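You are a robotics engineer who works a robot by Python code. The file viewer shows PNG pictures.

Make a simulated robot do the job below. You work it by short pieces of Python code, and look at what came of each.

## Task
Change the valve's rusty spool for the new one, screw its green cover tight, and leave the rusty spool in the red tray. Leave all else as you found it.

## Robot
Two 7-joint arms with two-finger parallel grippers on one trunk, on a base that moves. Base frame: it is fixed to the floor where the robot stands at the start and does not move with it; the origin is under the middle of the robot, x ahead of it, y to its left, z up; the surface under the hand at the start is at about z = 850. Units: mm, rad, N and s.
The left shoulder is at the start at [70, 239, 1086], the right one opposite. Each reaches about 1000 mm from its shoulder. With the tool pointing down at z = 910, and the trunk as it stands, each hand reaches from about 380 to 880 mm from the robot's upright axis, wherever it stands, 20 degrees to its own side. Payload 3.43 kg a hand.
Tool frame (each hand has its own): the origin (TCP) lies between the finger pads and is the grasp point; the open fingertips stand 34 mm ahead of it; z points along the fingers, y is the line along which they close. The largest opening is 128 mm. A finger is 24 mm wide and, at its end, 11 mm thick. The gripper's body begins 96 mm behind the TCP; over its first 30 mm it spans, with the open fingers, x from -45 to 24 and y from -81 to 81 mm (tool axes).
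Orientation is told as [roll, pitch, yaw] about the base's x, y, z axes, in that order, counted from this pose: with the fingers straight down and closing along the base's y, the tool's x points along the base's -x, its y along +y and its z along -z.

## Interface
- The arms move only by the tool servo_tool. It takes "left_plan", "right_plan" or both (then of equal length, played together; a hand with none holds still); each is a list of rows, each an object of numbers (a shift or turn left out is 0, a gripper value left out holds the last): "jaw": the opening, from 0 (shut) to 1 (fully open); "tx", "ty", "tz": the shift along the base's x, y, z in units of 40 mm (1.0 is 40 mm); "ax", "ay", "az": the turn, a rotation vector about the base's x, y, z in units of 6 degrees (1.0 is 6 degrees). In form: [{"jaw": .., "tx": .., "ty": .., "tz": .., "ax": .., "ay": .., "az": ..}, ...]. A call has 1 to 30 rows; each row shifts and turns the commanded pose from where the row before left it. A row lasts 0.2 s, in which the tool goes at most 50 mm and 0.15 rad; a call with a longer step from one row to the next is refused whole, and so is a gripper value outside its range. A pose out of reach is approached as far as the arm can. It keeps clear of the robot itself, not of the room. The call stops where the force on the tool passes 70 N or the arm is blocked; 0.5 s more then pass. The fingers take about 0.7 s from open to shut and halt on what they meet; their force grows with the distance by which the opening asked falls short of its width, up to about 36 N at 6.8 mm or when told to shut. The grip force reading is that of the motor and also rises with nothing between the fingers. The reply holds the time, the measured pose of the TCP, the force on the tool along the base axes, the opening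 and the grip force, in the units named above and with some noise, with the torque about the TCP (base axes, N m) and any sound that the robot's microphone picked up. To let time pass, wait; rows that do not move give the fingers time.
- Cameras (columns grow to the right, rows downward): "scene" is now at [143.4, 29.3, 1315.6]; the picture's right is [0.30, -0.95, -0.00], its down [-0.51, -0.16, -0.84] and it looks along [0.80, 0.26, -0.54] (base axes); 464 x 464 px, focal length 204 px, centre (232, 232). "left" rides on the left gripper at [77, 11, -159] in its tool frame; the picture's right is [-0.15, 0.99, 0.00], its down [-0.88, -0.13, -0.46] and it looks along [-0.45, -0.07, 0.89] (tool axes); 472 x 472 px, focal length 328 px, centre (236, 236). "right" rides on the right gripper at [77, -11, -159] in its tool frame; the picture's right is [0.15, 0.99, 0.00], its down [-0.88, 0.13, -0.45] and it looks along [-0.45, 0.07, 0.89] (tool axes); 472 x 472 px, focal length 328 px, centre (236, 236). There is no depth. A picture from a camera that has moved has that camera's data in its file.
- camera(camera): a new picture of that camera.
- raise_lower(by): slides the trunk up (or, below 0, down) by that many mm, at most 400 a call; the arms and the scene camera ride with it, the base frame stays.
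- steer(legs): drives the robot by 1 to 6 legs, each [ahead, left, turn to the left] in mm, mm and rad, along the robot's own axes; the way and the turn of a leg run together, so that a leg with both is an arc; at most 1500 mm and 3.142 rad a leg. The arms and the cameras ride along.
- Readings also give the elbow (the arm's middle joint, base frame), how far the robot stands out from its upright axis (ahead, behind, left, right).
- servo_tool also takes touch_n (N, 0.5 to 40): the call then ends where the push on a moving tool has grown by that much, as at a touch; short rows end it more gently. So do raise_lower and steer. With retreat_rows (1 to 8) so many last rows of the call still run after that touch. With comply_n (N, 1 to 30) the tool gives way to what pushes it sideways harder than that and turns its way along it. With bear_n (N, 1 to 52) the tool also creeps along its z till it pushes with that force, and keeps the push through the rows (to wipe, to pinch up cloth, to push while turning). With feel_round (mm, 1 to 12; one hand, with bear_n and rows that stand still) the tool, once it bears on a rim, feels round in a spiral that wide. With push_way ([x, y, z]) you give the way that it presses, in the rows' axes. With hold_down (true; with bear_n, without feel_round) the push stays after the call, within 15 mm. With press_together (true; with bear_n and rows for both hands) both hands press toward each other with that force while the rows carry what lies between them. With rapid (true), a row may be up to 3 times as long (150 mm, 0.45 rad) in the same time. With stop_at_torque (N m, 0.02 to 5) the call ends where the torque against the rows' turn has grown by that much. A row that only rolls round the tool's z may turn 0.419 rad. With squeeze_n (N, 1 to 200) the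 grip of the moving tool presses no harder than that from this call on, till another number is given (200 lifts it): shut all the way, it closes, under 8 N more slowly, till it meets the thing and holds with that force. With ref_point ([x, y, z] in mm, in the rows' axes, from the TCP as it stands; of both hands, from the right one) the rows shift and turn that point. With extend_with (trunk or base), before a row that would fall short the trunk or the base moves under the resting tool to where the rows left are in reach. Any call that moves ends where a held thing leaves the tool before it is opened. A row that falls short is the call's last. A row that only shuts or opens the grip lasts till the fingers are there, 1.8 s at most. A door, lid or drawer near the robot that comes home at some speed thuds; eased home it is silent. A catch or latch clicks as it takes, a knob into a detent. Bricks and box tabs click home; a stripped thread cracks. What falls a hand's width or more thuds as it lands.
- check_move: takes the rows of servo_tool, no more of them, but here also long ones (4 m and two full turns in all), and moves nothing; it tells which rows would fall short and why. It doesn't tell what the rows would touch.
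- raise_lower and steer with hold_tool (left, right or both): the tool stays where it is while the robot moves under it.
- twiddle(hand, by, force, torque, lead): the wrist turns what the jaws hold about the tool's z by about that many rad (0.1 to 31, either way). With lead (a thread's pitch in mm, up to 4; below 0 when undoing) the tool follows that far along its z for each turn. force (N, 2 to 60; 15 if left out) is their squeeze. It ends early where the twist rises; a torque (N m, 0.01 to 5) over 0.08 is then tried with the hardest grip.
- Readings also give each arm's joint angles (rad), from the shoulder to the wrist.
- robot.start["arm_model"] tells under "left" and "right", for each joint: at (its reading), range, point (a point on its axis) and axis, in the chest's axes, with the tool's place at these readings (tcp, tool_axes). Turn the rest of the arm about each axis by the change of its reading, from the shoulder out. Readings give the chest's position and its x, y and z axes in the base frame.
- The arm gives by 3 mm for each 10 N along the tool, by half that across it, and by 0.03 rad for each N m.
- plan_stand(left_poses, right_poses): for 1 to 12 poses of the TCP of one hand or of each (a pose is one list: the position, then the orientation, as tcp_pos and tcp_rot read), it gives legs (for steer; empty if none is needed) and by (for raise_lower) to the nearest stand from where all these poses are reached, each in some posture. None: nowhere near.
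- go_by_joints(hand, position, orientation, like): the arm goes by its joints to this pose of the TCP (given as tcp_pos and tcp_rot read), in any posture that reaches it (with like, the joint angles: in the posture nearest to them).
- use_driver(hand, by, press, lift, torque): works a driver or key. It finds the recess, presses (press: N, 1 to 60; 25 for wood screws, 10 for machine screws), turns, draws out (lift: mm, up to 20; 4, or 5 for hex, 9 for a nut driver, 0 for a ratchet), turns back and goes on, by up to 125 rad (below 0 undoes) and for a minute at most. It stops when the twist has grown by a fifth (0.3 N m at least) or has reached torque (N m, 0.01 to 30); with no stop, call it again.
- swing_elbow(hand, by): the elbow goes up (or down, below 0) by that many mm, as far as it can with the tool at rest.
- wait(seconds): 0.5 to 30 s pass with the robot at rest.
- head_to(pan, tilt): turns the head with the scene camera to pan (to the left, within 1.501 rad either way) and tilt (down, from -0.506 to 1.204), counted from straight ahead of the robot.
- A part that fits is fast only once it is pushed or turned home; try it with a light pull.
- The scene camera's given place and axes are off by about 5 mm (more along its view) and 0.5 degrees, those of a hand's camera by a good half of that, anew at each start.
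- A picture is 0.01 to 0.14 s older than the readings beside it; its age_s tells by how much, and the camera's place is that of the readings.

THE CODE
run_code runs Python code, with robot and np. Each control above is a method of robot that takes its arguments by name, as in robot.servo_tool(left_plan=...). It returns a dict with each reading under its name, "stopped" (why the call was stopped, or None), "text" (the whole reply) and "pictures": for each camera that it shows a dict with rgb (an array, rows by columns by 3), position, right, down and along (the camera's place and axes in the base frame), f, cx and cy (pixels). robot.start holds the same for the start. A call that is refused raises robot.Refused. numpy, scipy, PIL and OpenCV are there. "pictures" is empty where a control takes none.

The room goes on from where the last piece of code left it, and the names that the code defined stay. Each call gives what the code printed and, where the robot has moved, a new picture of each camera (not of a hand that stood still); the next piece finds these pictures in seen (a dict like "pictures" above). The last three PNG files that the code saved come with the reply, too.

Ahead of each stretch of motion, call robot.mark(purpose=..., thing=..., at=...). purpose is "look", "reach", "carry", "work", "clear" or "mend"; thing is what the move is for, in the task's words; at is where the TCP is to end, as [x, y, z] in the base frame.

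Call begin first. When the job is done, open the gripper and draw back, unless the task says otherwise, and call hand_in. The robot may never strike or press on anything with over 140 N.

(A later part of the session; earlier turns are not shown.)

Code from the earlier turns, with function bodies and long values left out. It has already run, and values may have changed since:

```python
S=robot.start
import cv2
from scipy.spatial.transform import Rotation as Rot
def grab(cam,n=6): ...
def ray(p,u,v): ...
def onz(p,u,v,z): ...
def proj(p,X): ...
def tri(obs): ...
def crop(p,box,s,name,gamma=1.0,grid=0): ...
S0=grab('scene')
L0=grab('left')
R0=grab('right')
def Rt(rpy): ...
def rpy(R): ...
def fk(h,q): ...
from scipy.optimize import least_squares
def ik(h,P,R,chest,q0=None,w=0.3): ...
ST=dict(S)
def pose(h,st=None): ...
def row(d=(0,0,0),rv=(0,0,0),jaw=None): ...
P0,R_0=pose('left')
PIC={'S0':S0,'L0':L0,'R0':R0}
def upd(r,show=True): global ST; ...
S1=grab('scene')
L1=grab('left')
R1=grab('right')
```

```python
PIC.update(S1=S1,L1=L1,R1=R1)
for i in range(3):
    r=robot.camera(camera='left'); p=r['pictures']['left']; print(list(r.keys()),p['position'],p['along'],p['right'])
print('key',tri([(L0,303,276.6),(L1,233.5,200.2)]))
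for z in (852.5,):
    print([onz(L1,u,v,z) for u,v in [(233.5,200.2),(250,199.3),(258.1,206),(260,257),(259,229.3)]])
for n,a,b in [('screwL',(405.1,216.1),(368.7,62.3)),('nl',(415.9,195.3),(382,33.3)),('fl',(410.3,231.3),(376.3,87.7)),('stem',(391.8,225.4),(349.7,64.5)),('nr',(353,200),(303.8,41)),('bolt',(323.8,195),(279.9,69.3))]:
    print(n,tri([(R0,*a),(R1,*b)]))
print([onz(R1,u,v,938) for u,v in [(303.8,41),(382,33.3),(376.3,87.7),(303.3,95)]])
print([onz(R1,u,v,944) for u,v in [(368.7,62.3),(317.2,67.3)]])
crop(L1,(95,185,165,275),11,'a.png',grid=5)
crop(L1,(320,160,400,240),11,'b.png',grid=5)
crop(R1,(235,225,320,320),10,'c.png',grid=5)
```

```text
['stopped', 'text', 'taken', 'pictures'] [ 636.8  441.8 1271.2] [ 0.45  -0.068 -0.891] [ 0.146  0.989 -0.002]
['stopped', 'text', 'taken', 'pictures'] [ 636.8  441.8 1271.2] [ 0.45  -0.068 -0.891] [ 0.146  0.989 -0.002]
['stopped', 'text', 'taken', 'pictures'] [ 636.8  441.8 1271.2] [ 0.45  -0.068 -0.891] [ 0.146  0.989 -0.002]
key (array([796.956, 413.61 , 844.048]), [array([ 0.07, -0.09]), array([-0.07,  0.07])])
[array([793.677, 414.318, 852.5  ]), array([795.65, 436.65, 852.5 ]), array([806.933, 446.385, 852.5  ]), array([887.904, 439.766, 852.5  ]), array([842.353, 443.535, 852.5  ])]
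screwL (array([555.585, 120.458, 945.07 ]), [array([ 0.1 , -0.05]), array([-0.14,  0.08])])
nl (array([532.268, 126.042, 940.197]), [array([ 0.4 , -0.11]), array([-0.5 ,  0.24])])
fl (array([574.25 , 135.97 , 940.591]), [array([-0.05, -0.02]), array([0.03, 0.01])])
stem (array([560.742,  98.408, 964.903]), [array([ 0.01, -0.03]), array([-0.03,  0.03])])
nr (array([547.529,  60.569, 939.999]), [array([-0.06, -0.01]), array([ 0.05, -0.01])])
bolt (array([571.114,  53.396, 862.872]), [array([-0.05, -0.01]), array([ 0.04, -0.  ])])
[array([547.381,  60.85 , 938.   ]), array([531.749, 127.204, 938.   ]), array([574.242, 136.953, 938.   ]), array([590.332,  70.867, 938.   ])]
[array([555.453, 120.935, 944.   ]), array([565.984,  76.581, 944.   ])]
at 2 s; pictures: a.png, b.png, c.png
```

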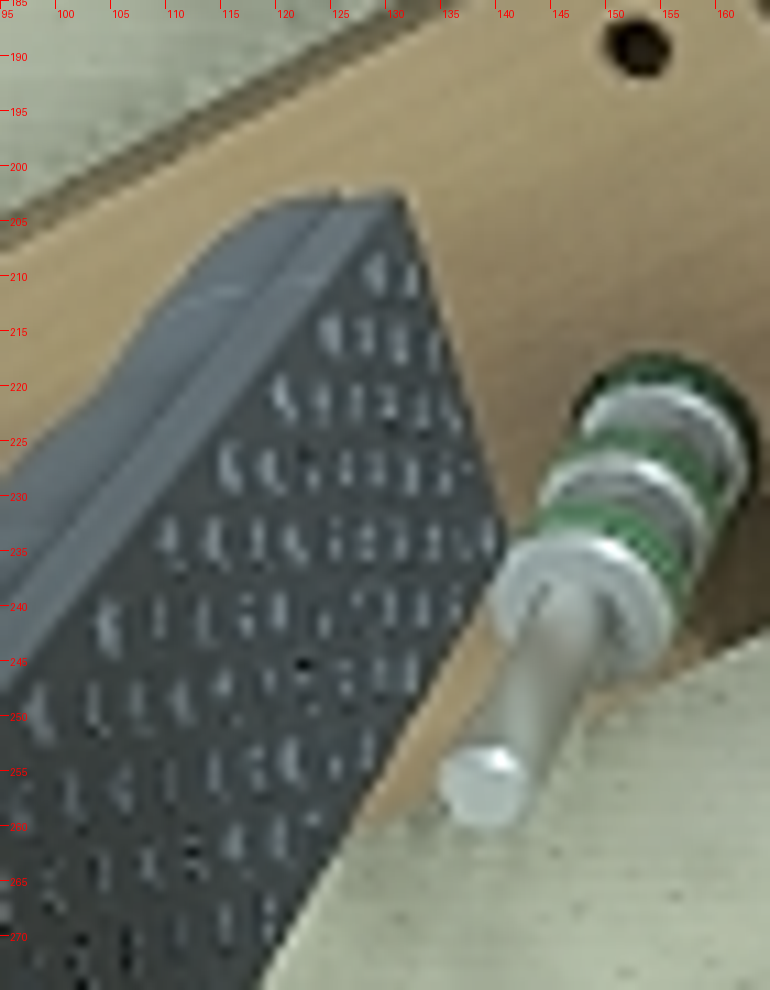

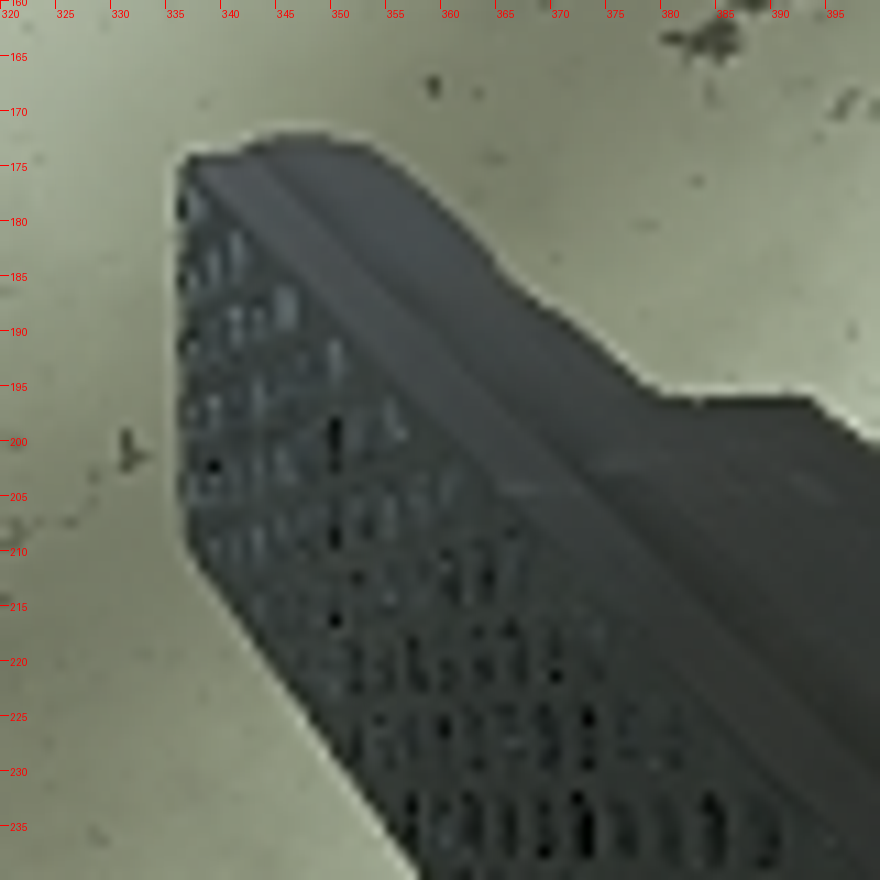

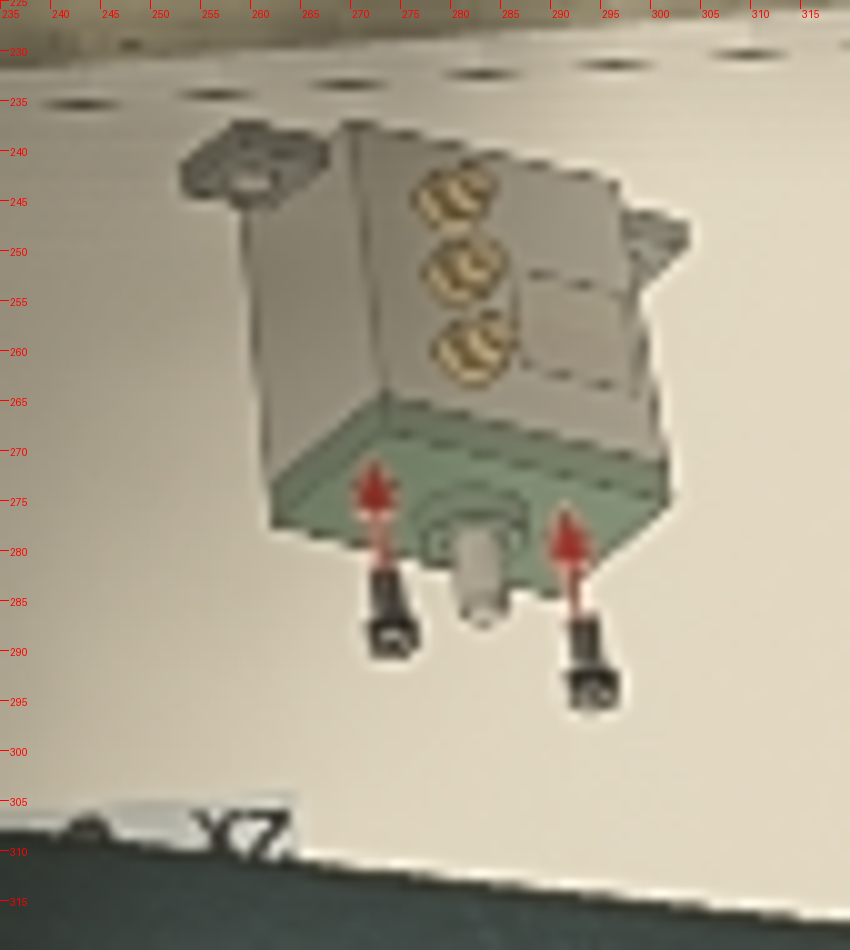

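```python
def camR(p): 
    M=np.array([p['right'],p['down'],p['along']],float).T
    u,s,v=np.linalg.svd(M); return u@v
for n in ('L0','L1','R0','R1'):
    p=PIC[n];P,R=p['tcp']; print(n,R.T@(p['position']-P)); print(np.round((R.T@camR(p)).T,4).tolist())
def mkcam(pos,M,f=327.9): return {'position':np.array(pos,float),'right':M[:,0],'down':M[:,1],'along':M[:,2],'f':f,'cx':236.,'cy':236.}
def orth(M):
    u,s,v=np.linalg.svd(M); return u@v
MN={'left':(np.array([77,11,-159.]),orth(sum(PIC[n]['tcp'][1].T@camR(PIC[n]) for n in ('L0','L1')))),
    'right':(np.array([77,-11,-159.]),orth(sum(PIC[n]['tcp'][1].T@camR(PIC[n]) for n in ('R0','R1'))))}
for h in MN:
    c=mkcam(*MN[h]); print(h,proj(c,[[12,-64,34],[-12,-64,34],[12,64,34],[-12,64,34]]))
crop(R1,(80,155,150,225),12,'a.png',grid=5)
crop(R1,(315,185,385,255),12,'b.png',grid=5)
```

```text
L0 [  78.632    8.916 -159.74 ]
[[-0.1482, 0.989, -0.0023], [-0.8802, -0.1329, -0.4556], [-0.4509, -0.0655, 0.8902]]
L1 [  76.249   10.955 -160.646]
[[-0.1473, 0.9891, -0.0001], [-0.8806, -0.1312, -0.4554], [-0.4504, -0.067, 0.8903]]
R0 [  77.32   -11.    -159.946]
[[0.1454, 0.9894, 0.0011], [-0.88, 0.1298, -0.4569], [-0.4522, 0.0655, 0.8895]]
R1 [  79.118  -11.677 -159.862]
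[[0.1476, 0.9891, -0.0003], [-0.8791, 0.131, -0.4583], [-0.4533, 0.0679, 0.8888]]
left [[132.884 202.935]
 [143.387 236.527]
 [338.536 173.465]
 [338.793 209.954]]
right [[133.274 172.801]
 [133.099 209.315]
 [339.042 201.988]
 [328.565 235.603]]
at 2 s; pictures: a.png, b.png
```

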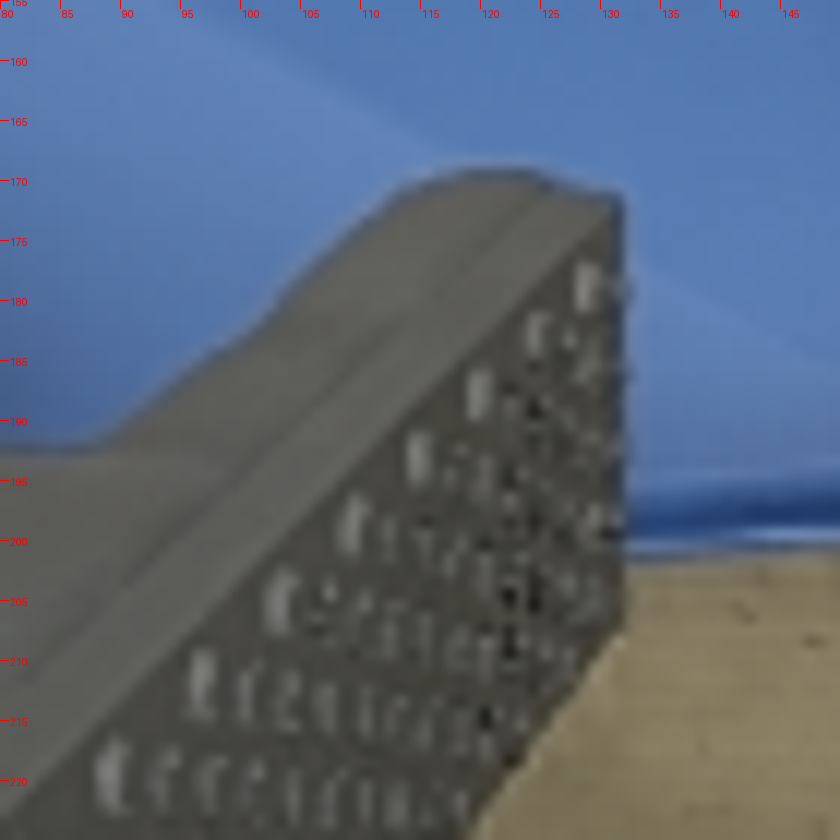

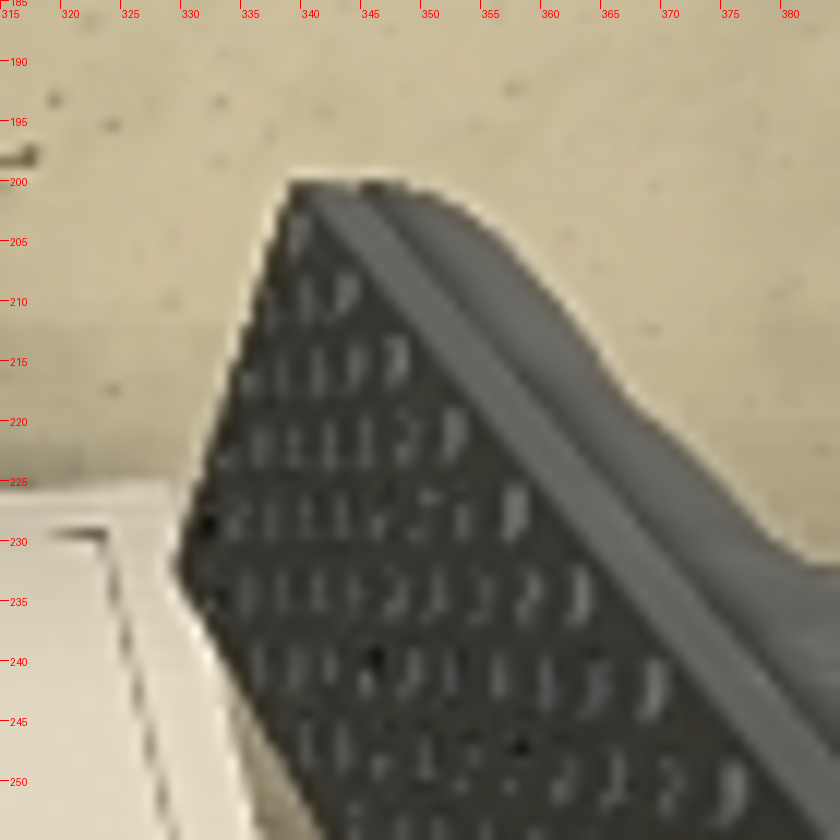

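```python
from scipy.spatial.transform import Slerp
from scipy.interpolate import PchipInterpolator
CMD={h:pose(h) for h in ('left','right')}
JAW={'left':128.,'right':128.}
def path_rows(h,wps,jaw=None,n=None,vmax=38.,wmax=0.125,jaw_span=(0,1)):
    """wps: list of (P,R or None); smooth path with eased ends, from the commanded pose"""
    Ps=[CMD[h][0]];Rs=[CMD[h][1]]
    for P,R in wps:
        Ps.append(np.array(P,float));Rs.append(Rs[-1] if R is None else R)
    seg=[max(np.linalg.norm(Ps[i+1]-Ps[i])/vmax,Rot.from_matrix(Rs[i+1]@Rs[i].T).magnitude()/wmax,1e-3) for i in range(len(wps))]
    T=np.r_[0,np.cumsum(seg)]
    if n is None: n=int(np.ceil(T[-1]))+2
    w=np.ones(n)
    if n>=3: w[0]=w[-1]=.4
    if n>=5: w[1]=w[-2]=.8
    s=np.r_[0,np.cumsum(w)]/w.sum()*T[-1]; s[-1]=T[-1]
    PP=PchipInterpolator(T,np.array(Ps))(s); RR=Slerp(T,Rot.from_matrix(np.array(Rs)))(s)
    rows=[]
    for i in range(n):
        j=None
        if jaw is not None:
            a=np.clip(((i+1)/n-jaw_span[0])/(jaw_span[1]-jaw_span[0]),0,1); j=JAW[h]+(jaw-JAW[h])*a
        rows.append(row(PP[i+1]-PP[i],(RR[i+1]*RR[i].inv()).as_rotvec(),j))
    return rows
def apply_rows(h,rows):
    P,R=CMD[h]
    for r in rows:
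        P=P+40*np.array([r.get('tx',0),r.get('ty',0),r.get('tz',0)])
        R=Rot.from_rotvec(np.radians(6*np.array([r.get('ax',0),r.get('ay',0),r.get('az',0)]))).as_matrix()@R
        if 'jaw' in r: JAW[h]=128*r['jaw']
    CMD[h]=(P,R)
LOG=[]
def brief(r,hs):
    print('t',r['t'],'stopped:',r['stopped'])
    for h in hs:
        print(h,'pos',r[h+'_tcp_pos'],'rot',r[h+'_tcp_rot'],'| cmd',CMD[h][0],rpy(CMD[h][1]))
        print('   F',r[h+'_force'],'T',r[h+'_wrist_torque'],'gap',r[h+'_finger_gap'],'grip',r[h+'_grasp_force'],'q',r[h+'_joint angles'])
    known=('t','left_','right_','trunk','robot x','stands','chest','head')
    for line in r['text'].split('\n'):
        k=line.split(':')[0]
        if k not in S: print('   >>',line)
def go(left=None,right=None,**kw):
    a={}
    if left is not None: a['left_plan']=left
    if right is not None: a['right_plan']=right
    r=robot.servo_tool(**a,**kw); upd(r,False); hs=[]
    for h,rows in (('left',left),('right',right)):
        if rows is not None:
            apply_rows(h,rows); hs.append(h)
            if r['stopped'] or 'bear_n' in kw or 'comply_n' in kw or 'ref_point' in kw: CMD[h]=pose(h)
    LOG.append({k:v for k,v in r.items() if k!='pictures'}); brief(r,hs); return r
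def snap(name,cam):
    p=grab(cam)
    if cam!='scene': p['tcp']=pose(cam); p['cmd']=CMD[cam]; p['q']=np.array(ST[cam+'_joint angles']); p['gap']=ST[cam+'_finger_gap']; p['chest']=np.array(ST['chest position'])
    PIC[name]=p; return p
ky=-0.0816; kd=np.array([np.cos(ky),np.sin(ky),0])
G=np.array([888.,441,884])-18*kd
rows=path_rows('left',[(G+[0,0,40],Rt([0,0,ky]))],jaw=30)
print(len(rows),robot.check_move(left_plan=rows+[row([0,0,-42])])['text'])
robot.mark(purpose='reach',thing='hex key',at=G.tolist())
r=go(left=rows); L2=snap('L2','left'); print(r['chest position'])
```

```text
9 every row is in reach
t 5.2 stopped: None
left pos [870.0, 441.9, 925.2] rot [0.001, 0.002, -0.079] | cmd [870.06  442.467 924.   ] [ 0.     0.    -0.082]
   F [-0.9, -0.3, -0.6] T [0.01, -0.01, 0.03] gap 30.0 grip 0.0 q [1.758, 0.689, -1.702, 1.204, -1.435, 1.611, -2.712]
   >> left joints allow a turn about the tool's z of: [0.175, -5.76]
[143.9, 90.4, 1086.1]
at 5 s; pictures: scene, left
```

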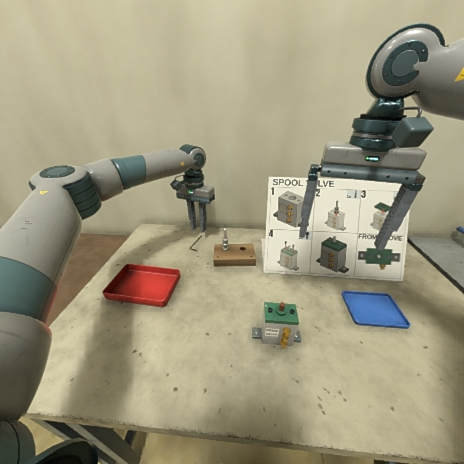

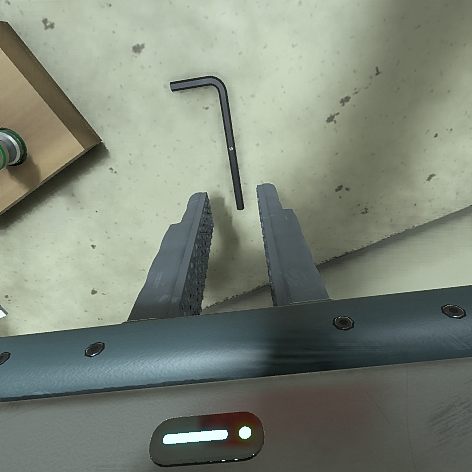

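```python
from scipy import ndimage as ndi
import itertools,time
def hand_of(n): return 'left' if n[0]=='L' else 'right'
MT={h:(MN[h][0].copy(),MN[h][1].copy()) for h in MN}
EST={}   # refined tcp poses
ZT=850.
def cam_of(h,P,R,mt=None):
    m=(mt or MT)[h]; return mkcam(P+R@m[0],R@m[1])
def C(n):
    P,R=EST.get(n,PIC[n]['tcp']); c=cam_of(hand_of(n),P,R); c['rgb']=PIC[n]['rgb']; return c
def onzv(c,uv,z):
    uv=np.atleast_2d(uv); d=c['along']+np.outer((uv[:,0]-c['cx'])/c['f'],c['right'])+np.outer((uv[:,1]-c['cy'])/c['f'],c['down'])
    return c['position']+d*((z-c['position'][2])/d[:,2])[:,None]
def tablemask(n):
    p=PIC[n]
    if 'mask' in p: return p['mask']
    a=cv2.medianBlur(np.round(p['rgb']).astype(np.uint8),11).astype(float)+1
    r,g,b=a[...,0],a[...,1],a[...,2]
    if n[0]=='L': m=(r/g>.9)&(r/g<1.04)&(b/g>.72)&(b/g<.93)
    else: m=(r/g>1.0)&(r/g<1.17)&(b/g>.66)&(b/g<.86)
    m&=g>50; m[300:]=False
    m=ndi.binary_erosion(ndi.binary_opening(m,iterations=3),iterations=5)
    p['mask']=m; return m
X0,Y0,RES=330.,-350.,0.75
GX,GY=np.meshgrid(X0+RES*np.arange(int(640/RES)),Y0+RES*np.arange(int(1000/RES)))
def rect(n):
    c=C(n); Pw=np.stack([GX,GY,np.full_like(GX,ZT)],-1)
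    dep=(Pw-c['position'])@c['along']; uv=proj(c,Pw).astype(np.float32)-.5; uv[dep<20]=-100
    g=np.log(PIC[n]['rgb'].mean(2)+5).astype(np.float32)
    im=cv2.remap(g,uv[...,0],uv[...,1],cv2.INTER_CUBIC,borderMode=cv2.BORDER_REPLICATE)
    m=cv2.remap(tablemask(n).astype(np.uint8),uv[...,0],uv[...,1],cv2.INTER_NEAREST)>0
    e=GX+0.223*GY; m&=(e>425)&(e<1010)
    im=cv2.GaussianBlur(im,(0,0),1.2)-cv2.GaussianBlur(im,(0,0),5)
    return im,m,c
MATCH={}
def match(a,b,w=16,s=12,nmax=40):
    A,ma,ca=rect(a);B,mb,cb=rect(b)
    ok=cv2.erode((ma&mb).astype(np.uint8),np.ones((2*w+5,2*w+5),np.uint8))
    if ok.sum()<500: return 0
    pts=cv2.goodFeaturesToTrack(A,120,0.002,18,mask=ok,blockSize=9)
    if pts is None: return 0
    out=[]
    for x,y in pts[:,0].astype(int):
        if min(x,y)<w+s or x>=A.shape[1]-w-s-1 or y>=A.shape[0]-w-s-1: continue
        M=cv2.matchTemplate(B[y-w-s:y+w+s+1,x-w-s:x+w+s+1],A[y-w:y+w+1,x-w:x+w+1],cv2.TM_CCOEFF_NORMED)
        j,i=np.unravel_index(M.argmax(),M.shape)
        if M.max()<.75 or min(i,j)<1 or max(i,j)>2*s-1: continue
        dx=i-s+.5*(M[j,i-1]-M[j,i+1])/(M[j,i-1]-2*M[j,i]+M[j,i+1]);dy=j-s+.5*(M[j-1,i]-M[j+1,i])/(M[j-1,i]-2*M[j,i]+M[j+1,i])
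        out.append([x,y,x+dx,y+dy])
    if len(out)<5: return 0
    o=np.array(out,float); _,inl=cv2.estimateAffine2D(o[:,:2].astype(np.float32),o[:,2:].astype(np.float32),ransacReprojThreshold=1.2)
    if inl is None or inl.sum()<5: return 0
    o=o[inl[:,0]>0][:nmax]
    W=lambda q:np.c_[X0+RES*q[:,0],Y0+RES*q[:,1],np.full(len(q),ZT)]
    MATCH[(a,b)]=(proj(ca,W(o[:,:2])),proj(cb,W(o[:,2:]))); return len(o)
FING={'left':[([12,-64,34],(131.3,202.4)),([-12,-64,34],(141.3,234.5)),([12,64,34],(336.3,174.2)),([-12,64,34],(336.3,209))],
      'right':[([12,-64,34],(132,171)),([-12,-64,34],(132,207)),([12,64,34],(339.3,200)),([-12,64,34],(329.3,232.5))]}
OBS={'nl':{'L0':(19.8,146.3),'R0':(415.9,195.3),'R1':(382,33.3)},'fl':{'L0':(46,184.5),'R0':(410.3,231.3),'R1':(376.3,87.7)},'sL':{'L0':(21.3,170),'R0':(405.1,216.1),'R1':(368.7,62.3)}}
ZPRIOR=(850.,5.)
def BA(names,verbose=True):
    global ZT
    idx={n:i for i,n in enumerate(names)}
    def unpack(x):
        mt={h:(MN[h][0]+x[6*k:6*k+3],Rot.from_rotvec(x[6*k+3:6*k+6]/300).as_matrix()@MN[h][1]) for k,h in enumerate(('left','right'))}
        ps={n:(PIC[n]['tcp'][0]+x[13+6*i:16+6*i],Rot.from_rotvec(x[16+6*i:19+6*i]/300).as_matrix()@PIC[n]['tcp'][1]) for n,i in idx.items()}
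        return mt,850+x[12],ps
    def f(x,parts=False):
        mt,zt,ps=unpack(x); cs={n:cam_of(hand_of(n),*ps[n],mt) for n in names}
        pr=[x[0:3]/2,x[3:6]/1.2,x[6:9]/2,x[9:12]/1.2,[(zt-ZPRIOR[0])/ZPRIOR[1]]]
        for n,i in idx.items():
            k=2.5 if n in('L0','R0') else 1
            pr+=[x[13+6*i:16+6*i]/np.array([k,k,1]),x[16+6*i:19+6*i]/.6]
            cn=cam_of(hand_of(n),*ps[n],MN)
            pr+=[(cn['position']-PIC[n]['position'])/np.array([k,k,1])/1.2,Rot.from_matrix(camR(cn)@camR(PIC[n]).T).as_rotvec()/.002]
        fi=[(proj(mkcam(*mt[h]),X)-uv)/.8 for h in FING for X,uv in FING[h]]
        ma=[((proj(cs[b],onzv(cs[a],ua,zt))-ub)/.3).ravel() for (a,b),(ua,ub) in MATCH.items() if a in idx and b in idx]
        ob=[]
        for k,o in OBS.items():
            o=[(cs[n],*uv) for n,uv in o.items() if n in idx]
            if len(o)>1:
                X=tri(o)[0]; ob+=[(proj(c,X)-[u,v])/.5 for c,u,v in o]
        z=[np.concatenate(t) if len(t) else np.zeros(1) for t in (pr,fi,ma,ob)]
        return z if parts else np.concatenate(z)
    s=least_squares(f,np.zeros(13+6*len(names)),loss='soft_l1',f_scale=2,max_nfev=12)
    mt,ZT,ps=unpack(s.x); MT.update(mt); EST.update(ps)
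    if verbose:
        sd=np.sqrt(np.diag(np.linalg.inv(s.jac.T@s.jac)))
        print('rms',[round(float(np.sqrt(np.mean(z**2))),2) for z in f(s.x,True)],'ZT',round(ZT,2),'+-',round(sd[12],2)); print('mount',s.x[:6],s.x[6:12],'sd',sd[:12])
        for n,i in idx.items(): print(n,s.x[13+6*i:19+6*i],ps[n][0],rpy(ps[n][1]))
NAMES=['L0','R0','L1','R1','L2']
t=time.time()
for a,b in itertools.combinations(NAMES,2): print(a,b,match(b,a),end='; ')
print(time.time()-t);BA(NAMES);print(time.time()-t)
crop(L2,(160,65,290,235),6,'a.png',grid=10)
```

```text
L0 R0 40; L0 L1 29; L0 R1 40; L0 L2 12; R0 L1 15; R0 R1 40; R0 L2 0; L1 R1 40; L1 L2 38; R1 L2 0; 2.13362455368042
rms [0.45, 0.64, 0.25, 0.53] ZT 846.85 +- 0.99
mount [-0.307  1.604 -1.106  0.921  0.214 -1.102] [-2.151 -0.034  0.518 -1.068  0.714  0.913] sd [0.464 0.434 0.622 0.436 0.444 0.542 0.466 0.413 0.621 0.408 0.489 0.539]
L0 [-0.515 -0.982  0.635  0.021  0.013  0.039] [ 574.485  342.118 1110.635] [-0.002  0.001  0.003]
R0 [-0.435 -0.434  0.614 -0.184  0.288 -0.158] [ 517.065  -72.134 1114.014] [-0.001  0.003 -0.001]
L1 [ 0.546  0.029  0.609 -0.156  0.112  0.137] [ 713.446  430.629 1111.109] [-0.003  0.001  0.001]
R1 [-0.669 -0.157 -0.039  0.328 -0.182  0.048] [ 655.431   16.143 1114.361] [-0.001  0.003 -0.002]
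L2 [-0.318 -0.636  0.279 -0.11   0.044  0.067] [869.682 441.264 925.479] [ 0.001  0.002 -0.079]
2.6762497425079346
at 5 s; pictures: a.png
```

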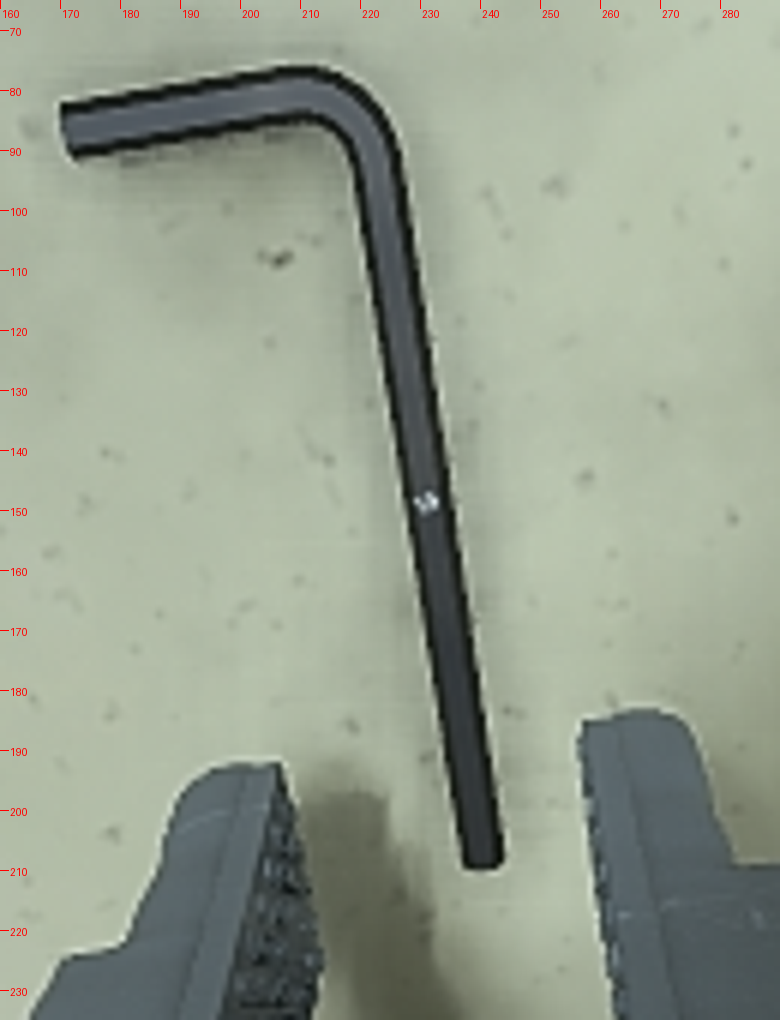

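```python
FING['left']+=[([12,-15,34],(206.8,192)),([12,15,34],(256.5,185))]
c=C('L2'); print(proj(mkcam(*MT['left']),[[12,-15,34],[12,15,34]]))
K=onzv(c,np.array([[171,86.7],[205,80.7],[224.2,100],[239.7,203]]),ZT+2.5); print(K)
tip=onzv(c,np.array([[240.5,210]]),ZT+5)[0]; print(tip)
d=K[3]-K[2]; ky=np.arctan2(d[1],d[0]); kd=np.array([np.cos(ky),np.sin(ky),0]);kn=np.array([-kd[1],kd[0],0]); print(ky,(tip-K[1])@kd,(tip-K[0])@kd,(tip-K[0])@kn)
print(tri([(C('L1'),259,229.3),(C('L2'),231,148.6)]))
for k,o in OBS.items(): print(k,tri([(C(n),*uv) for n,uv in o.items()]))
```

```text
[[207.658 191.202]
 [255.614 184.542]]
[[794.975 415.456 849.352]
 [796.481 438.179 849.352]
 [810.578 447.618 849.352]
 [884.554 441.815 849.352]]
[889.349 441.361 851.852]
-0.07827909583438296 92.33472480355405 92.0595531800223 33.20573031550212
(array([842.186, 444.937, 852.385]), [array([-0.01,  0.  ]), array([ 0.02, -0.01])])
nl (array([535.318, 128.587, 937.11 ]), [array([-0.19, -0.61]), array([0.31, 0.3 ]), array([-0.58,  0.46])])
fl (array([577.477, 138.612, 937.117]), [array([-0.05, -0.15]), array([-0.1 ,  0.09]), array([0.08, 0.06])])
sL (array([558.415, 122.845, 941.9  ]), [array([0.11, 0.15]), array([ 0.11, -0.02]), array([-0.11, -0.17])])
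at 5 s; pictures: none, as the robot has not moved
```

```python
KEY_TIP0=np.array([889.3,441.4,ZT+2.5]); KEY_YAW0=ky
G=KEY_TIP0-18*kd
d=G-EST['L2'][0]; d[2]=-40
rows=path_rows('left',[(CMD['left'][0]+d,None)],jaw=16,n=5)+[row([0,0,-.8])]*9
r=go(left=rows,touch_n=3)
```

```text
t 8.7 stopped: stopped in row 12 (left hand): the force on the tool changed by as much as was asked; the commanded pose now lies on the row's line, as far along as the tool got
left pos [870.8, 442.5, 883.9] rot [0.0, 0.0, -0.081] | cmd [870.8 442.5 883.9] [ 0.     0.    -0.081]
   F [-1.0, -0.8, 1.3] T [-0.02, 0.03, -0.01] gap 16.4 grip 0.1 q [1.709, 0.695, -1.731, 1.213, -1.449, 1.538, -2.716]
   >> left joints allow a turn about the tool's z of: [0.175, -5.76]
   >> stopped in row 12 (left hand): the force on the tool changed by as much as was asked; the commanded pose now lies on the row's line, as far along as the tool got
at 9 s; pictures: scene, left
```

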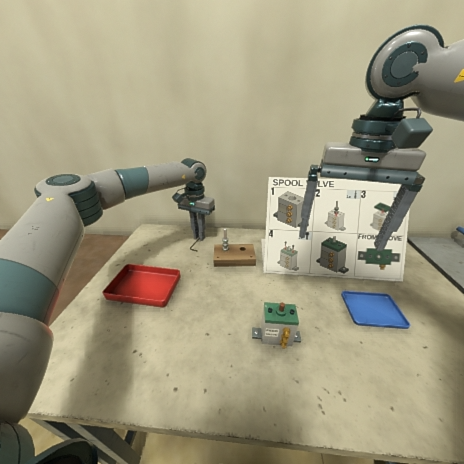

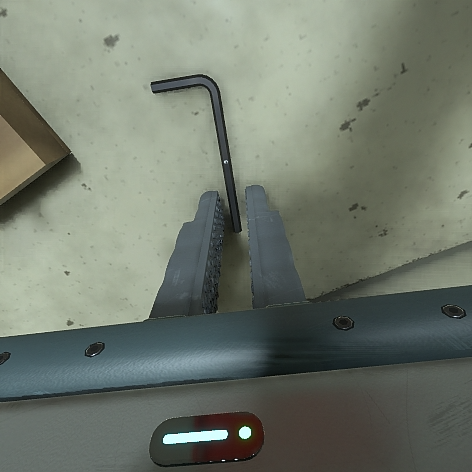

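```python
L3=snap('L3','left')
def addpic(n,others=None):
    if n not in NAMES: NAMES.append(n)
    print({o:match(n,o) for o in (others or NAMES) if o!=n})
addpic('L3'); BA(NAMES)
crop(L3,(190,170,290,250),11,'a.png',grid=5)
c=mkcam(*MT['left']); print(proj(c,[[12,-8.2,34],[12,8.2,34],[-12,-8.2,34],[-12,8.2,34],[-18,0,29],[12,0,31.5]]))
```

```text
{'L0': 10, 'R0': 0, 'L1': 30, 'R1': 0, 'L2': 39}
rms [0.44, 0.7, 0.26, 0.53] ZT 846.96 +- 0.87
mount [-0.201  1.655 -0.959  0.978  0.21  -1.104] [-2.175 -0.023  0.547 -1.071  0.75   0.954] sd [0.412 0.387 0.611 0.412 0.42  0.511 0.465 0.41  0.618 0.407 0.486 0.517]
L0 [-0.437 -1.112  0.664  0.042  0.014 -0.025] [ 574.563  341.988 1110.664] [-0.002  0.001  0.003]
R0 [-0.481 -0.377  0.586 -0.184  0.29  -0.163] [ 517.019  -72.077 1113.986] [-0.001  0.003 -0.001]
L1 [ 0.594 -0.157  0.596 -0.157  0.141  0.077] [ 713.494  430.443 1111.096] [-0.003  0.001  0.001]
R1 [-0.754 -0.16  -0.085  0.33  -0.171  0.044] [ 655.346   16.14  1114.315] [-0.001  0.003 -0.002]
L2 [-0.378 -0.906  0.399 -0.088  0.09  -0.005] [869.622 440.994 925.599] [ 0.001  0.002 -0.079]
L3 [ 0.629  0.621 -0.184 -0.159 -0.066  0.148] [871.429 443.121 883.716] [-0.001 -0.    -0.081]
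[[218.438 189.938]
 [244.664 186.299]
 [224.621 224.656]
 [249.549 221.382]
 [238.384 234.627]
 [231.457 189.454]]
at 9 s; pictures: a.png
```

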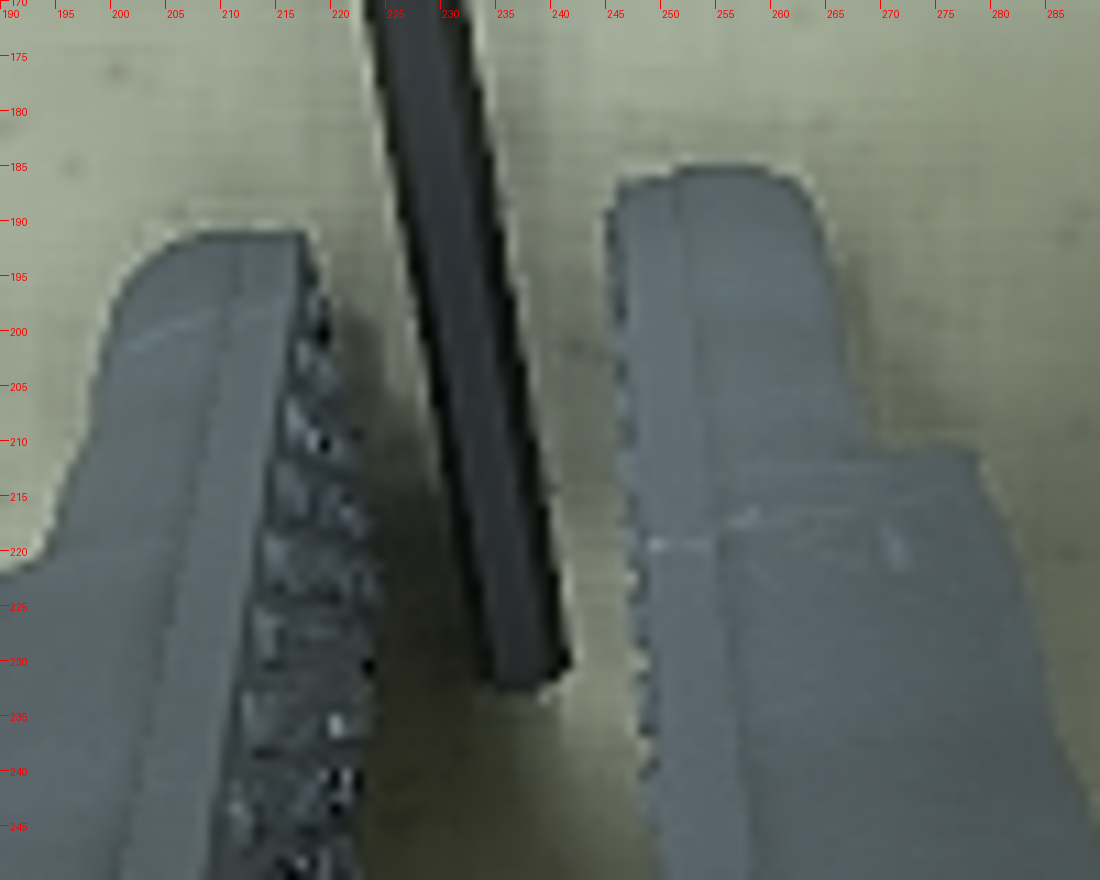

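```python
e=.65
FING={'left':[([12,-64-e,34],(131.3,202.4)),([-12,-64-e,34],(141.3,234.5)),([12,64+e,34],(336.3,174.2)),([-12,64+e,34],(336.3,209)),([12,-15-e,34],(206.8,192)),([12,15+e,34],(256.5,185)),([12,-8.2-e,34],(217.3,191)),([12,8.2+e,34],(245.8,186.6))],
      'right':[([12,-64-e,34],(132,171)),([-12,-64-e,34],(132,207)),([12,64+e,34],(339.3,200)),([-12,64+e,34],(329.3,232.5))]}
ZPRIOR=(849.5,1.)
BA(NAMES)
r=go(left=[row([0,0,.6],jaw=10),row(jaw=0),row(),row()])
L4=snap('L4','left'); crop(L4,(140,60,300,250),5,'a.png',grid=10)
```

```text
rms [0.47, 0.49, 0.26, 0.53] ZT 848.92 +- 0.68
mount [ 0.576  1.785 -2.846  0.996  0.227 -1.157] [-1.509 -0.147 -1.228 -1.105  0.761  0.897] sd [0.39  0.362 0.57  0.411 0.42  0.504 0.461 0.413 0.611 0.406 0.485 0.51 ]
L0 [-0.374 -1.177  0.689  0.053  0.009 -0.021] [ 574.626  341.923 1110.689] [-0.002  0.001  0.003]
R0 [-0.438 -0.205  0.671 -0.179  0.284 -0.15 ] [ 517.062  -71.905 1114.071] [-0.001  0.003 -0.001]
L1 [ 0.621 -0.192  0.603 -0.166  0.135  0.078] [ 713.521  430.408 1111.103] [-0.003  0.001  0.001]
R1 [-0.753  0.007  0.005  0.349 -0.168  0.048] [ 655.347   16.307 1114.405] [-0.001  0.003 -0.002]
L2 [-0.401 -0.987  0.43  -0.102  0.092 -0.   ] [869.599 440.913 925.63 ] [ 0.001  0.002 -0.079]
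L3 [ 0.607  0.532 -0.143 -0.17  -0.066  0.153] [871.407 443.032 883.757] [-0.001 -0.    -0.08 ]
t 9.6 stopped: None
left pos [871.8, 443.4, 884.0] rot [0.0, 0.001, -0.081] | cmd [870.8 442.5 884.5] [ 0.     0.    -0.081]
   F [0.3, -0.1, 0.6] T [-0.02, -0.01, -0.02] gap 4.4 grip 36.5 q [1.709, 0.693, -1.731, 1.21, -1.449, 1.538, -2.716]
   >> left_mean force: [0.2, -0.16, 0.1]
   >> right_mean force: [0.01, -0.09, 0.11]
   >> left joints allow a turn about the tool's z of: [0.175, -5.76]
at 10 s; pictures: scene, left, a.png
```

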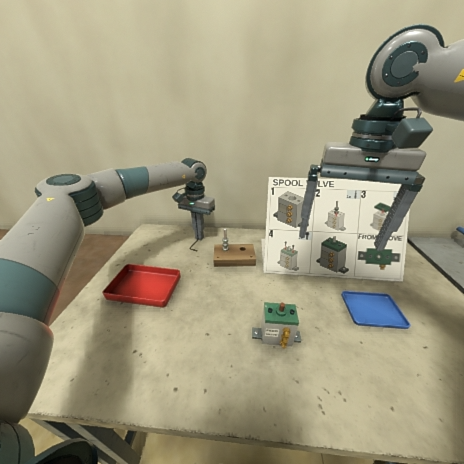

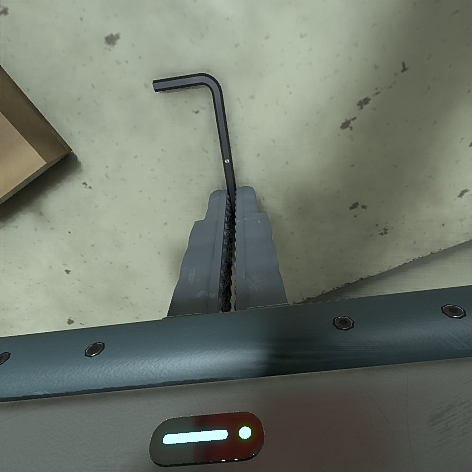

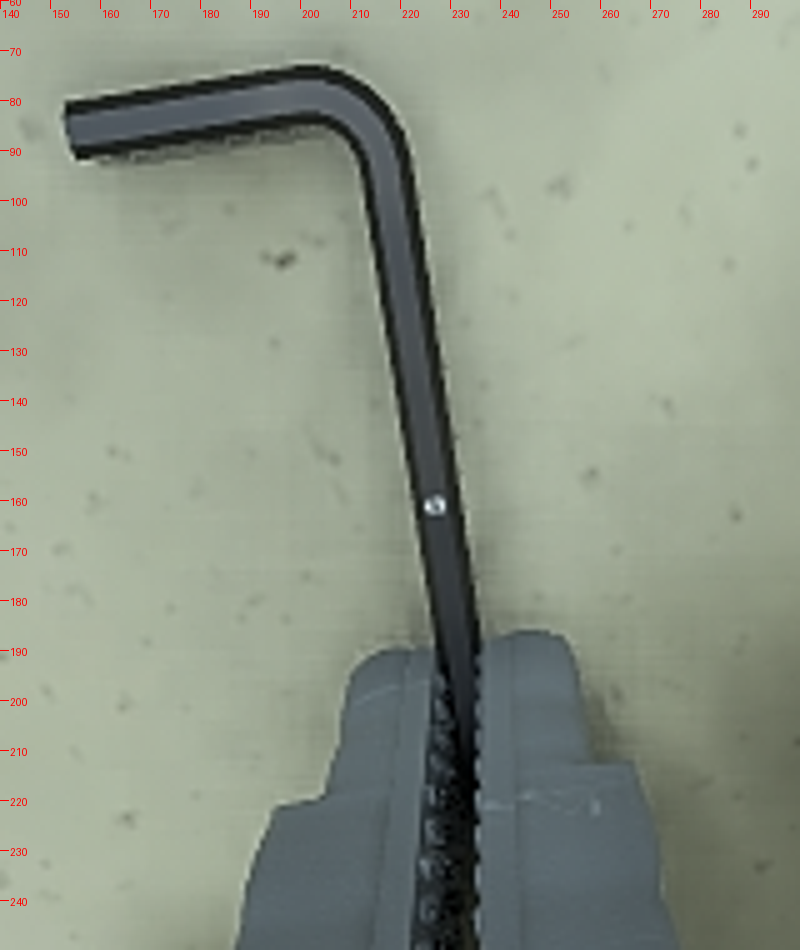

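```python
addpic('L4',['L3','L2']);BA(NAMES,False); KEY_PICK=EST['L4']; print(KEY_PICK[0],rpy(KEY_PICK[1]),ZT)
CMD['left']=(EST['L4'][0].copy(),CMD['left'][1])
RH=np.array([[0,0,1.],[-1,0,0],[0,-1,0]]).T
Ra=CMD['left'][1]
sl=Slerp([0,1],Rot.from_matrix([Ra,RH]))
HO=np.array([590.,150.,1030.])
lrows=path_rows('left',[([866,443,935],Ra),([805,430,1035],sl(.18).as_matrix()),(HO+[0,32.5,0],RH)])
print(len(lrows))
nr=12
rrows=[row()]*(len(lrows)-nr-2)+path_rows('right',[([590,150,1160],Rt([0,0,0]))],jaw=36,n=nr)+[row()]*2
print(robot.check_move(left_plan=lrows,right_plan=rrows)['text'])
def simq(h,rows,every=3):
    P,R=CMD[h];q=np.array(ST[h+'_joint angles']);ch=np.array(ST['chest position'])
    for i,r in enumerate(rows):
        P=P+40*np.array([r['tx'],r['ty'],r['tz']]);R=Rot.from_rotvec(np.radians(6*np.array([r['ax'],r['ay'],r['az']]))).as_matrix()@R
        q,e,el=ik(h,P,R,ch,q)
        if i%every==0 or i==len(rows)-1: print(i,P,q,round(e,1),el)
simq('left',lrows); simq('right',rrows,8)
```

```text
{'L3': 39, 'L2': 37}
[871.897 442.868 884.309] [-0.001  0.001 -0.08 ] 848.8883020375374
21
every row is in reach
0 [871.254 442.952 899.229] [ 1.716  0.68  -1.728  1.182 -1.439  1.557 -2.731] 0.0 [ 559.119  573.31  1135.602]
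3 [ 836.073  438.047 1004.683] [ 1.838  0.688 -1.669  1.114 -1.249  1.783 -2.638] 0.0 [ 548.744  575.56  1179.088]
6 [ 779.275  419.356 1034.994] [ 1.838  0.769 -1.622  1.17  -0.981  1.86  -2.356] 0.0 [ 527.934  603.23  1175.084]
9 [ 730.571  388.026 1034.854] [ 1.782  0.884 -1.598  1.328 -0.722  1.753 -2.061] 0.0 [ 499.352  639.302 1150.531]
12 [ 684.532  343.101 1034.331] [ 1.71   1.01  -1.591  1.56  -0.501  1.504 -1.817] 0.0 [ 462.014  674.25  1123.851]
15 [ 642.008  285.03  1033.172] [ 1.619  1.118 -1.593  1.839 -0.322  1.139 -1.663] 0.0 [ 425.348  699.918 1098.619]
18 [ 603.85   214.262 1031.125] [ 1.482  1.163 -1.578  2.139 -0.136  0.673 -1.637] 0.0 [ 408.241  709.161 1071.015]
20 [ 590.   182.5 1030. ] [ 1.383  1.145 -1.53   2.256 -0.036  0.46  -1.685] 0.0 [ 412.474  705.55  1051.575]
0 [ 656.1   16.3 1114.4] [ 2.02   0.429 -1.462  1.747 -1.1    1.78  -1.749] 0.0 [ 569.815 -299.08  1266.884]
8 [ 648.473   31.727 1119.662] [ 2.032  0.398 -1.457  1.743 -1.085  1.775 -1.72 ] 0.0 [ 571.529 -286.476 1273.33 ]
16 [ 597.627  134.573 1154.738] [ 2.116  0.177 -1.42   1.656 -1.001  1.747 -1.568] 0.0 [ 571.013 -193.763 1314.621]
20 [ 590.  150. 1160.] [ 2.129  0.142 -1.415  1.635 -0.99   1.744 -1.552] 0.0 [ 568.917 -178.886 1320.251]
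at 10 s; pictures: scene
```

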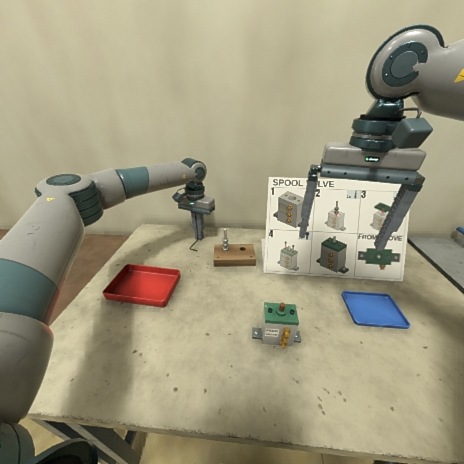

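```python
robot.mark(purpose='carry',thing='hex key',at=[590,182.5,1030])
r=go(left=lrows,right=rrows)
L5=snap('L5','left');R5=snap('R5','right');S5=snap('S5','scene')
crop(R5,(130,0,330,260),4,'a.png',grid=10)
```

```text
t 12.1 stopped: stopped in row 10 (left hand): the held thing left the tool; the commanded pose is now the measured one
left pos [741.8, 394.8, 1035.3] rot [-0.396, 0.549, 0.32] | cmd [ 741.8  394.8 1035.3] [-0.396  0.549  0.32 ]
   F [0.0, 0.0, 0.2] T [0.01, -0.01, -0.01] gap 0.0 grip 28.0 q [1.792, 0.862, -1.567, 1.306, -0.798, 1.801, -2.103]
right pos [646.9, 35.3, 1120.5] rot [-0.003, 0.005, -0.002] | cmd [ 646.9   35.3 1120.5] [-0.003  0.005 -0.002]
   F [0.3, 0.4, -0.6] T [-0.01, 0.05, 0.0] gap 104.5 grip 0.1 q [2.042, 0.393, -1.445, 1.754, -1.079, 1.777, -1.702]
   >> left joints allow a turn about the tool's z of: [1.047, -5.411]
   >> right joints allow a turn about the tool's z of: [5.411, -1.396]
   >> heard: thud
   >> stopped in row 10 (left hand): the held thing left the tool; the commanded pose is now the measured one
at 12 s; pictures: scene, right, left, a.png
```

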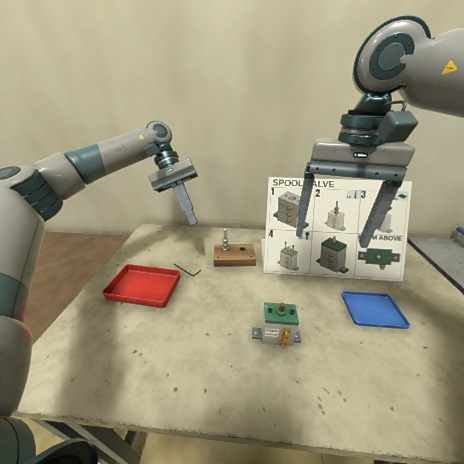

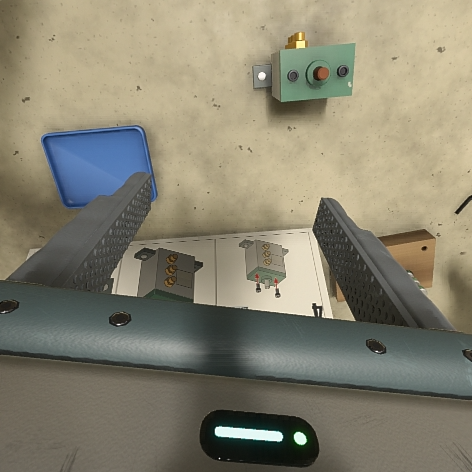

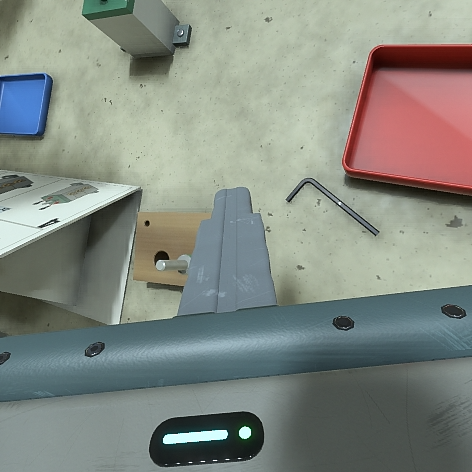

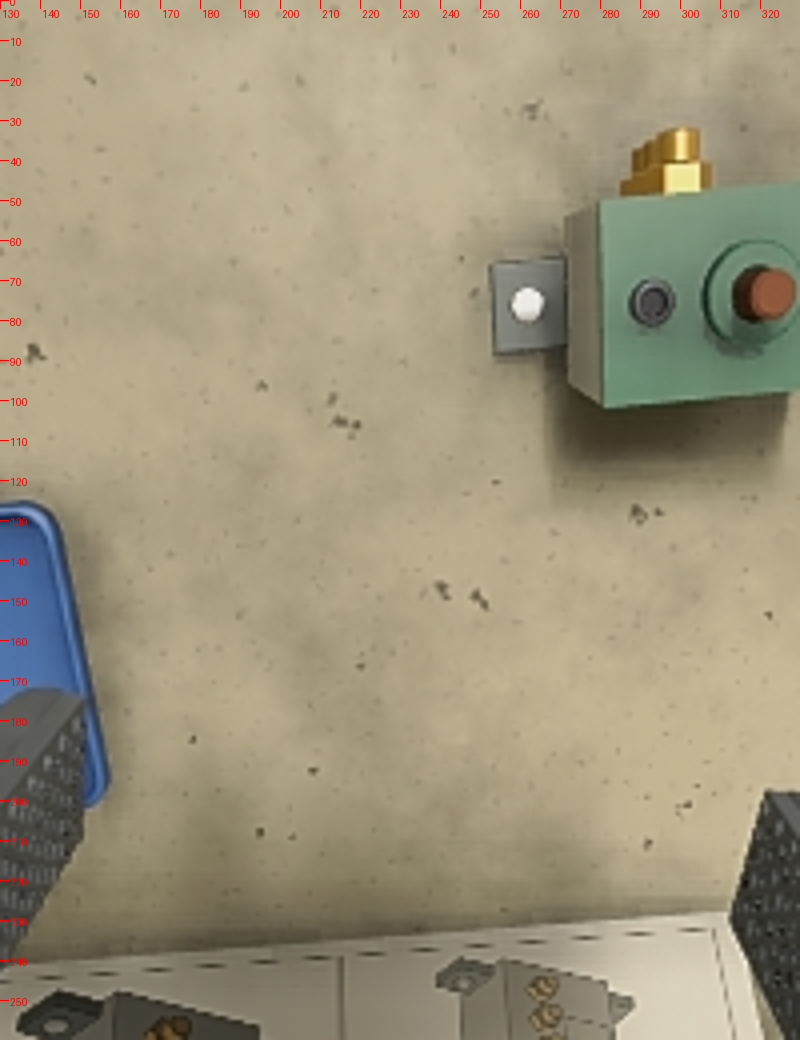

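```python
JAW['left']=0;JAW['right']=104.5
addpic('L5',['L0','L1','R1','L2']);addpic('R5',['R0','R1','L0','L5']);BA(NAMES)
crop(L5,(275,165,395,250),9,'a.png',grid=5)
c=C('L5')
print('tray corners then/now',proj(c,onzv(C('L0'),np.array([[273,110],[295,206.]]),874)))
print('block',proj(c,onzv(C('L0'),np.array([[172.6,301],[160,298.]]),877)))
```

```text
{'L0': 40, 'L1': 40, 'R1': 40, 'L2': 0}
{'R0': 40, 'R1': 40, 'L0': 40, 'L5': 40}
rms [0.49, 0.49, 0.26, 0.54] ZT 849.12 +- 0.59
mount [ 0.51   1.735 -3.079  1.066  0.442 -1.488] [-1.54  -0.286 -1.323 -1.192  0.836  0.626] sd [0.329 0.269 0.516 0.288 0.298 0.392 0.407 0.354 0.571 0.306 0.366 0.416]
L0 [-0.429 -1.283  0.652  0.102 -0.059 -0.113] [ 574.571  341.817 1110.652] [-0.002  0.001  0.003]
R0 [-0.267 -0.352  0.651 -0.207  0.198 -0.137] [ 517.233  -72.052 1114.051] [-0.001  0.003 -0.   ]
L1 [ 0.495 -0.208  0.474 -0.125  0.102 -0.002] [ 713.395  430.392 1110.974] [-0.002  0.001  0.001]
R1 [-0.677 -0.003  0.018  0.298 -0.234  0.061] [ 655.423   16.297 1114.418] [-0.001  0.003 -0.002]
L2 [-0.723 -0.901  0.304 -0.075  0.113 -0.076] [869.277 440.999 925.504] [ 0.001  0.002 -0.079]
L3 [ 0.269  0.623 -0.246 -0.16   0.014  0.113] [871.069 443.123 883.654] [-0.001  0.    -0.081]
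L4 [-0.098 -0.673  0.225 -0.396 -0.018  0.287] [871.702 442.727 884.225] [-0.001  0.001 -0.08 ]
L5 [ 0.257  1.206  0.067 -0.069  0.33   1.012] [ 742.057  396.006 1035.367] [-0.396  0.55   0.323]
R5 [-0.444 -0.122  0.292  0.02   0.327  0.01 ] [ 646.456   35.178 1120.792] [-0.003  0.006 -0.002]
tray corners then/now [[372.981  46.648]
 [340.602 172.881]]
block [[147.519 223.812]
 [139.409 212.724]]
at 12 s; pictures: a.png
```

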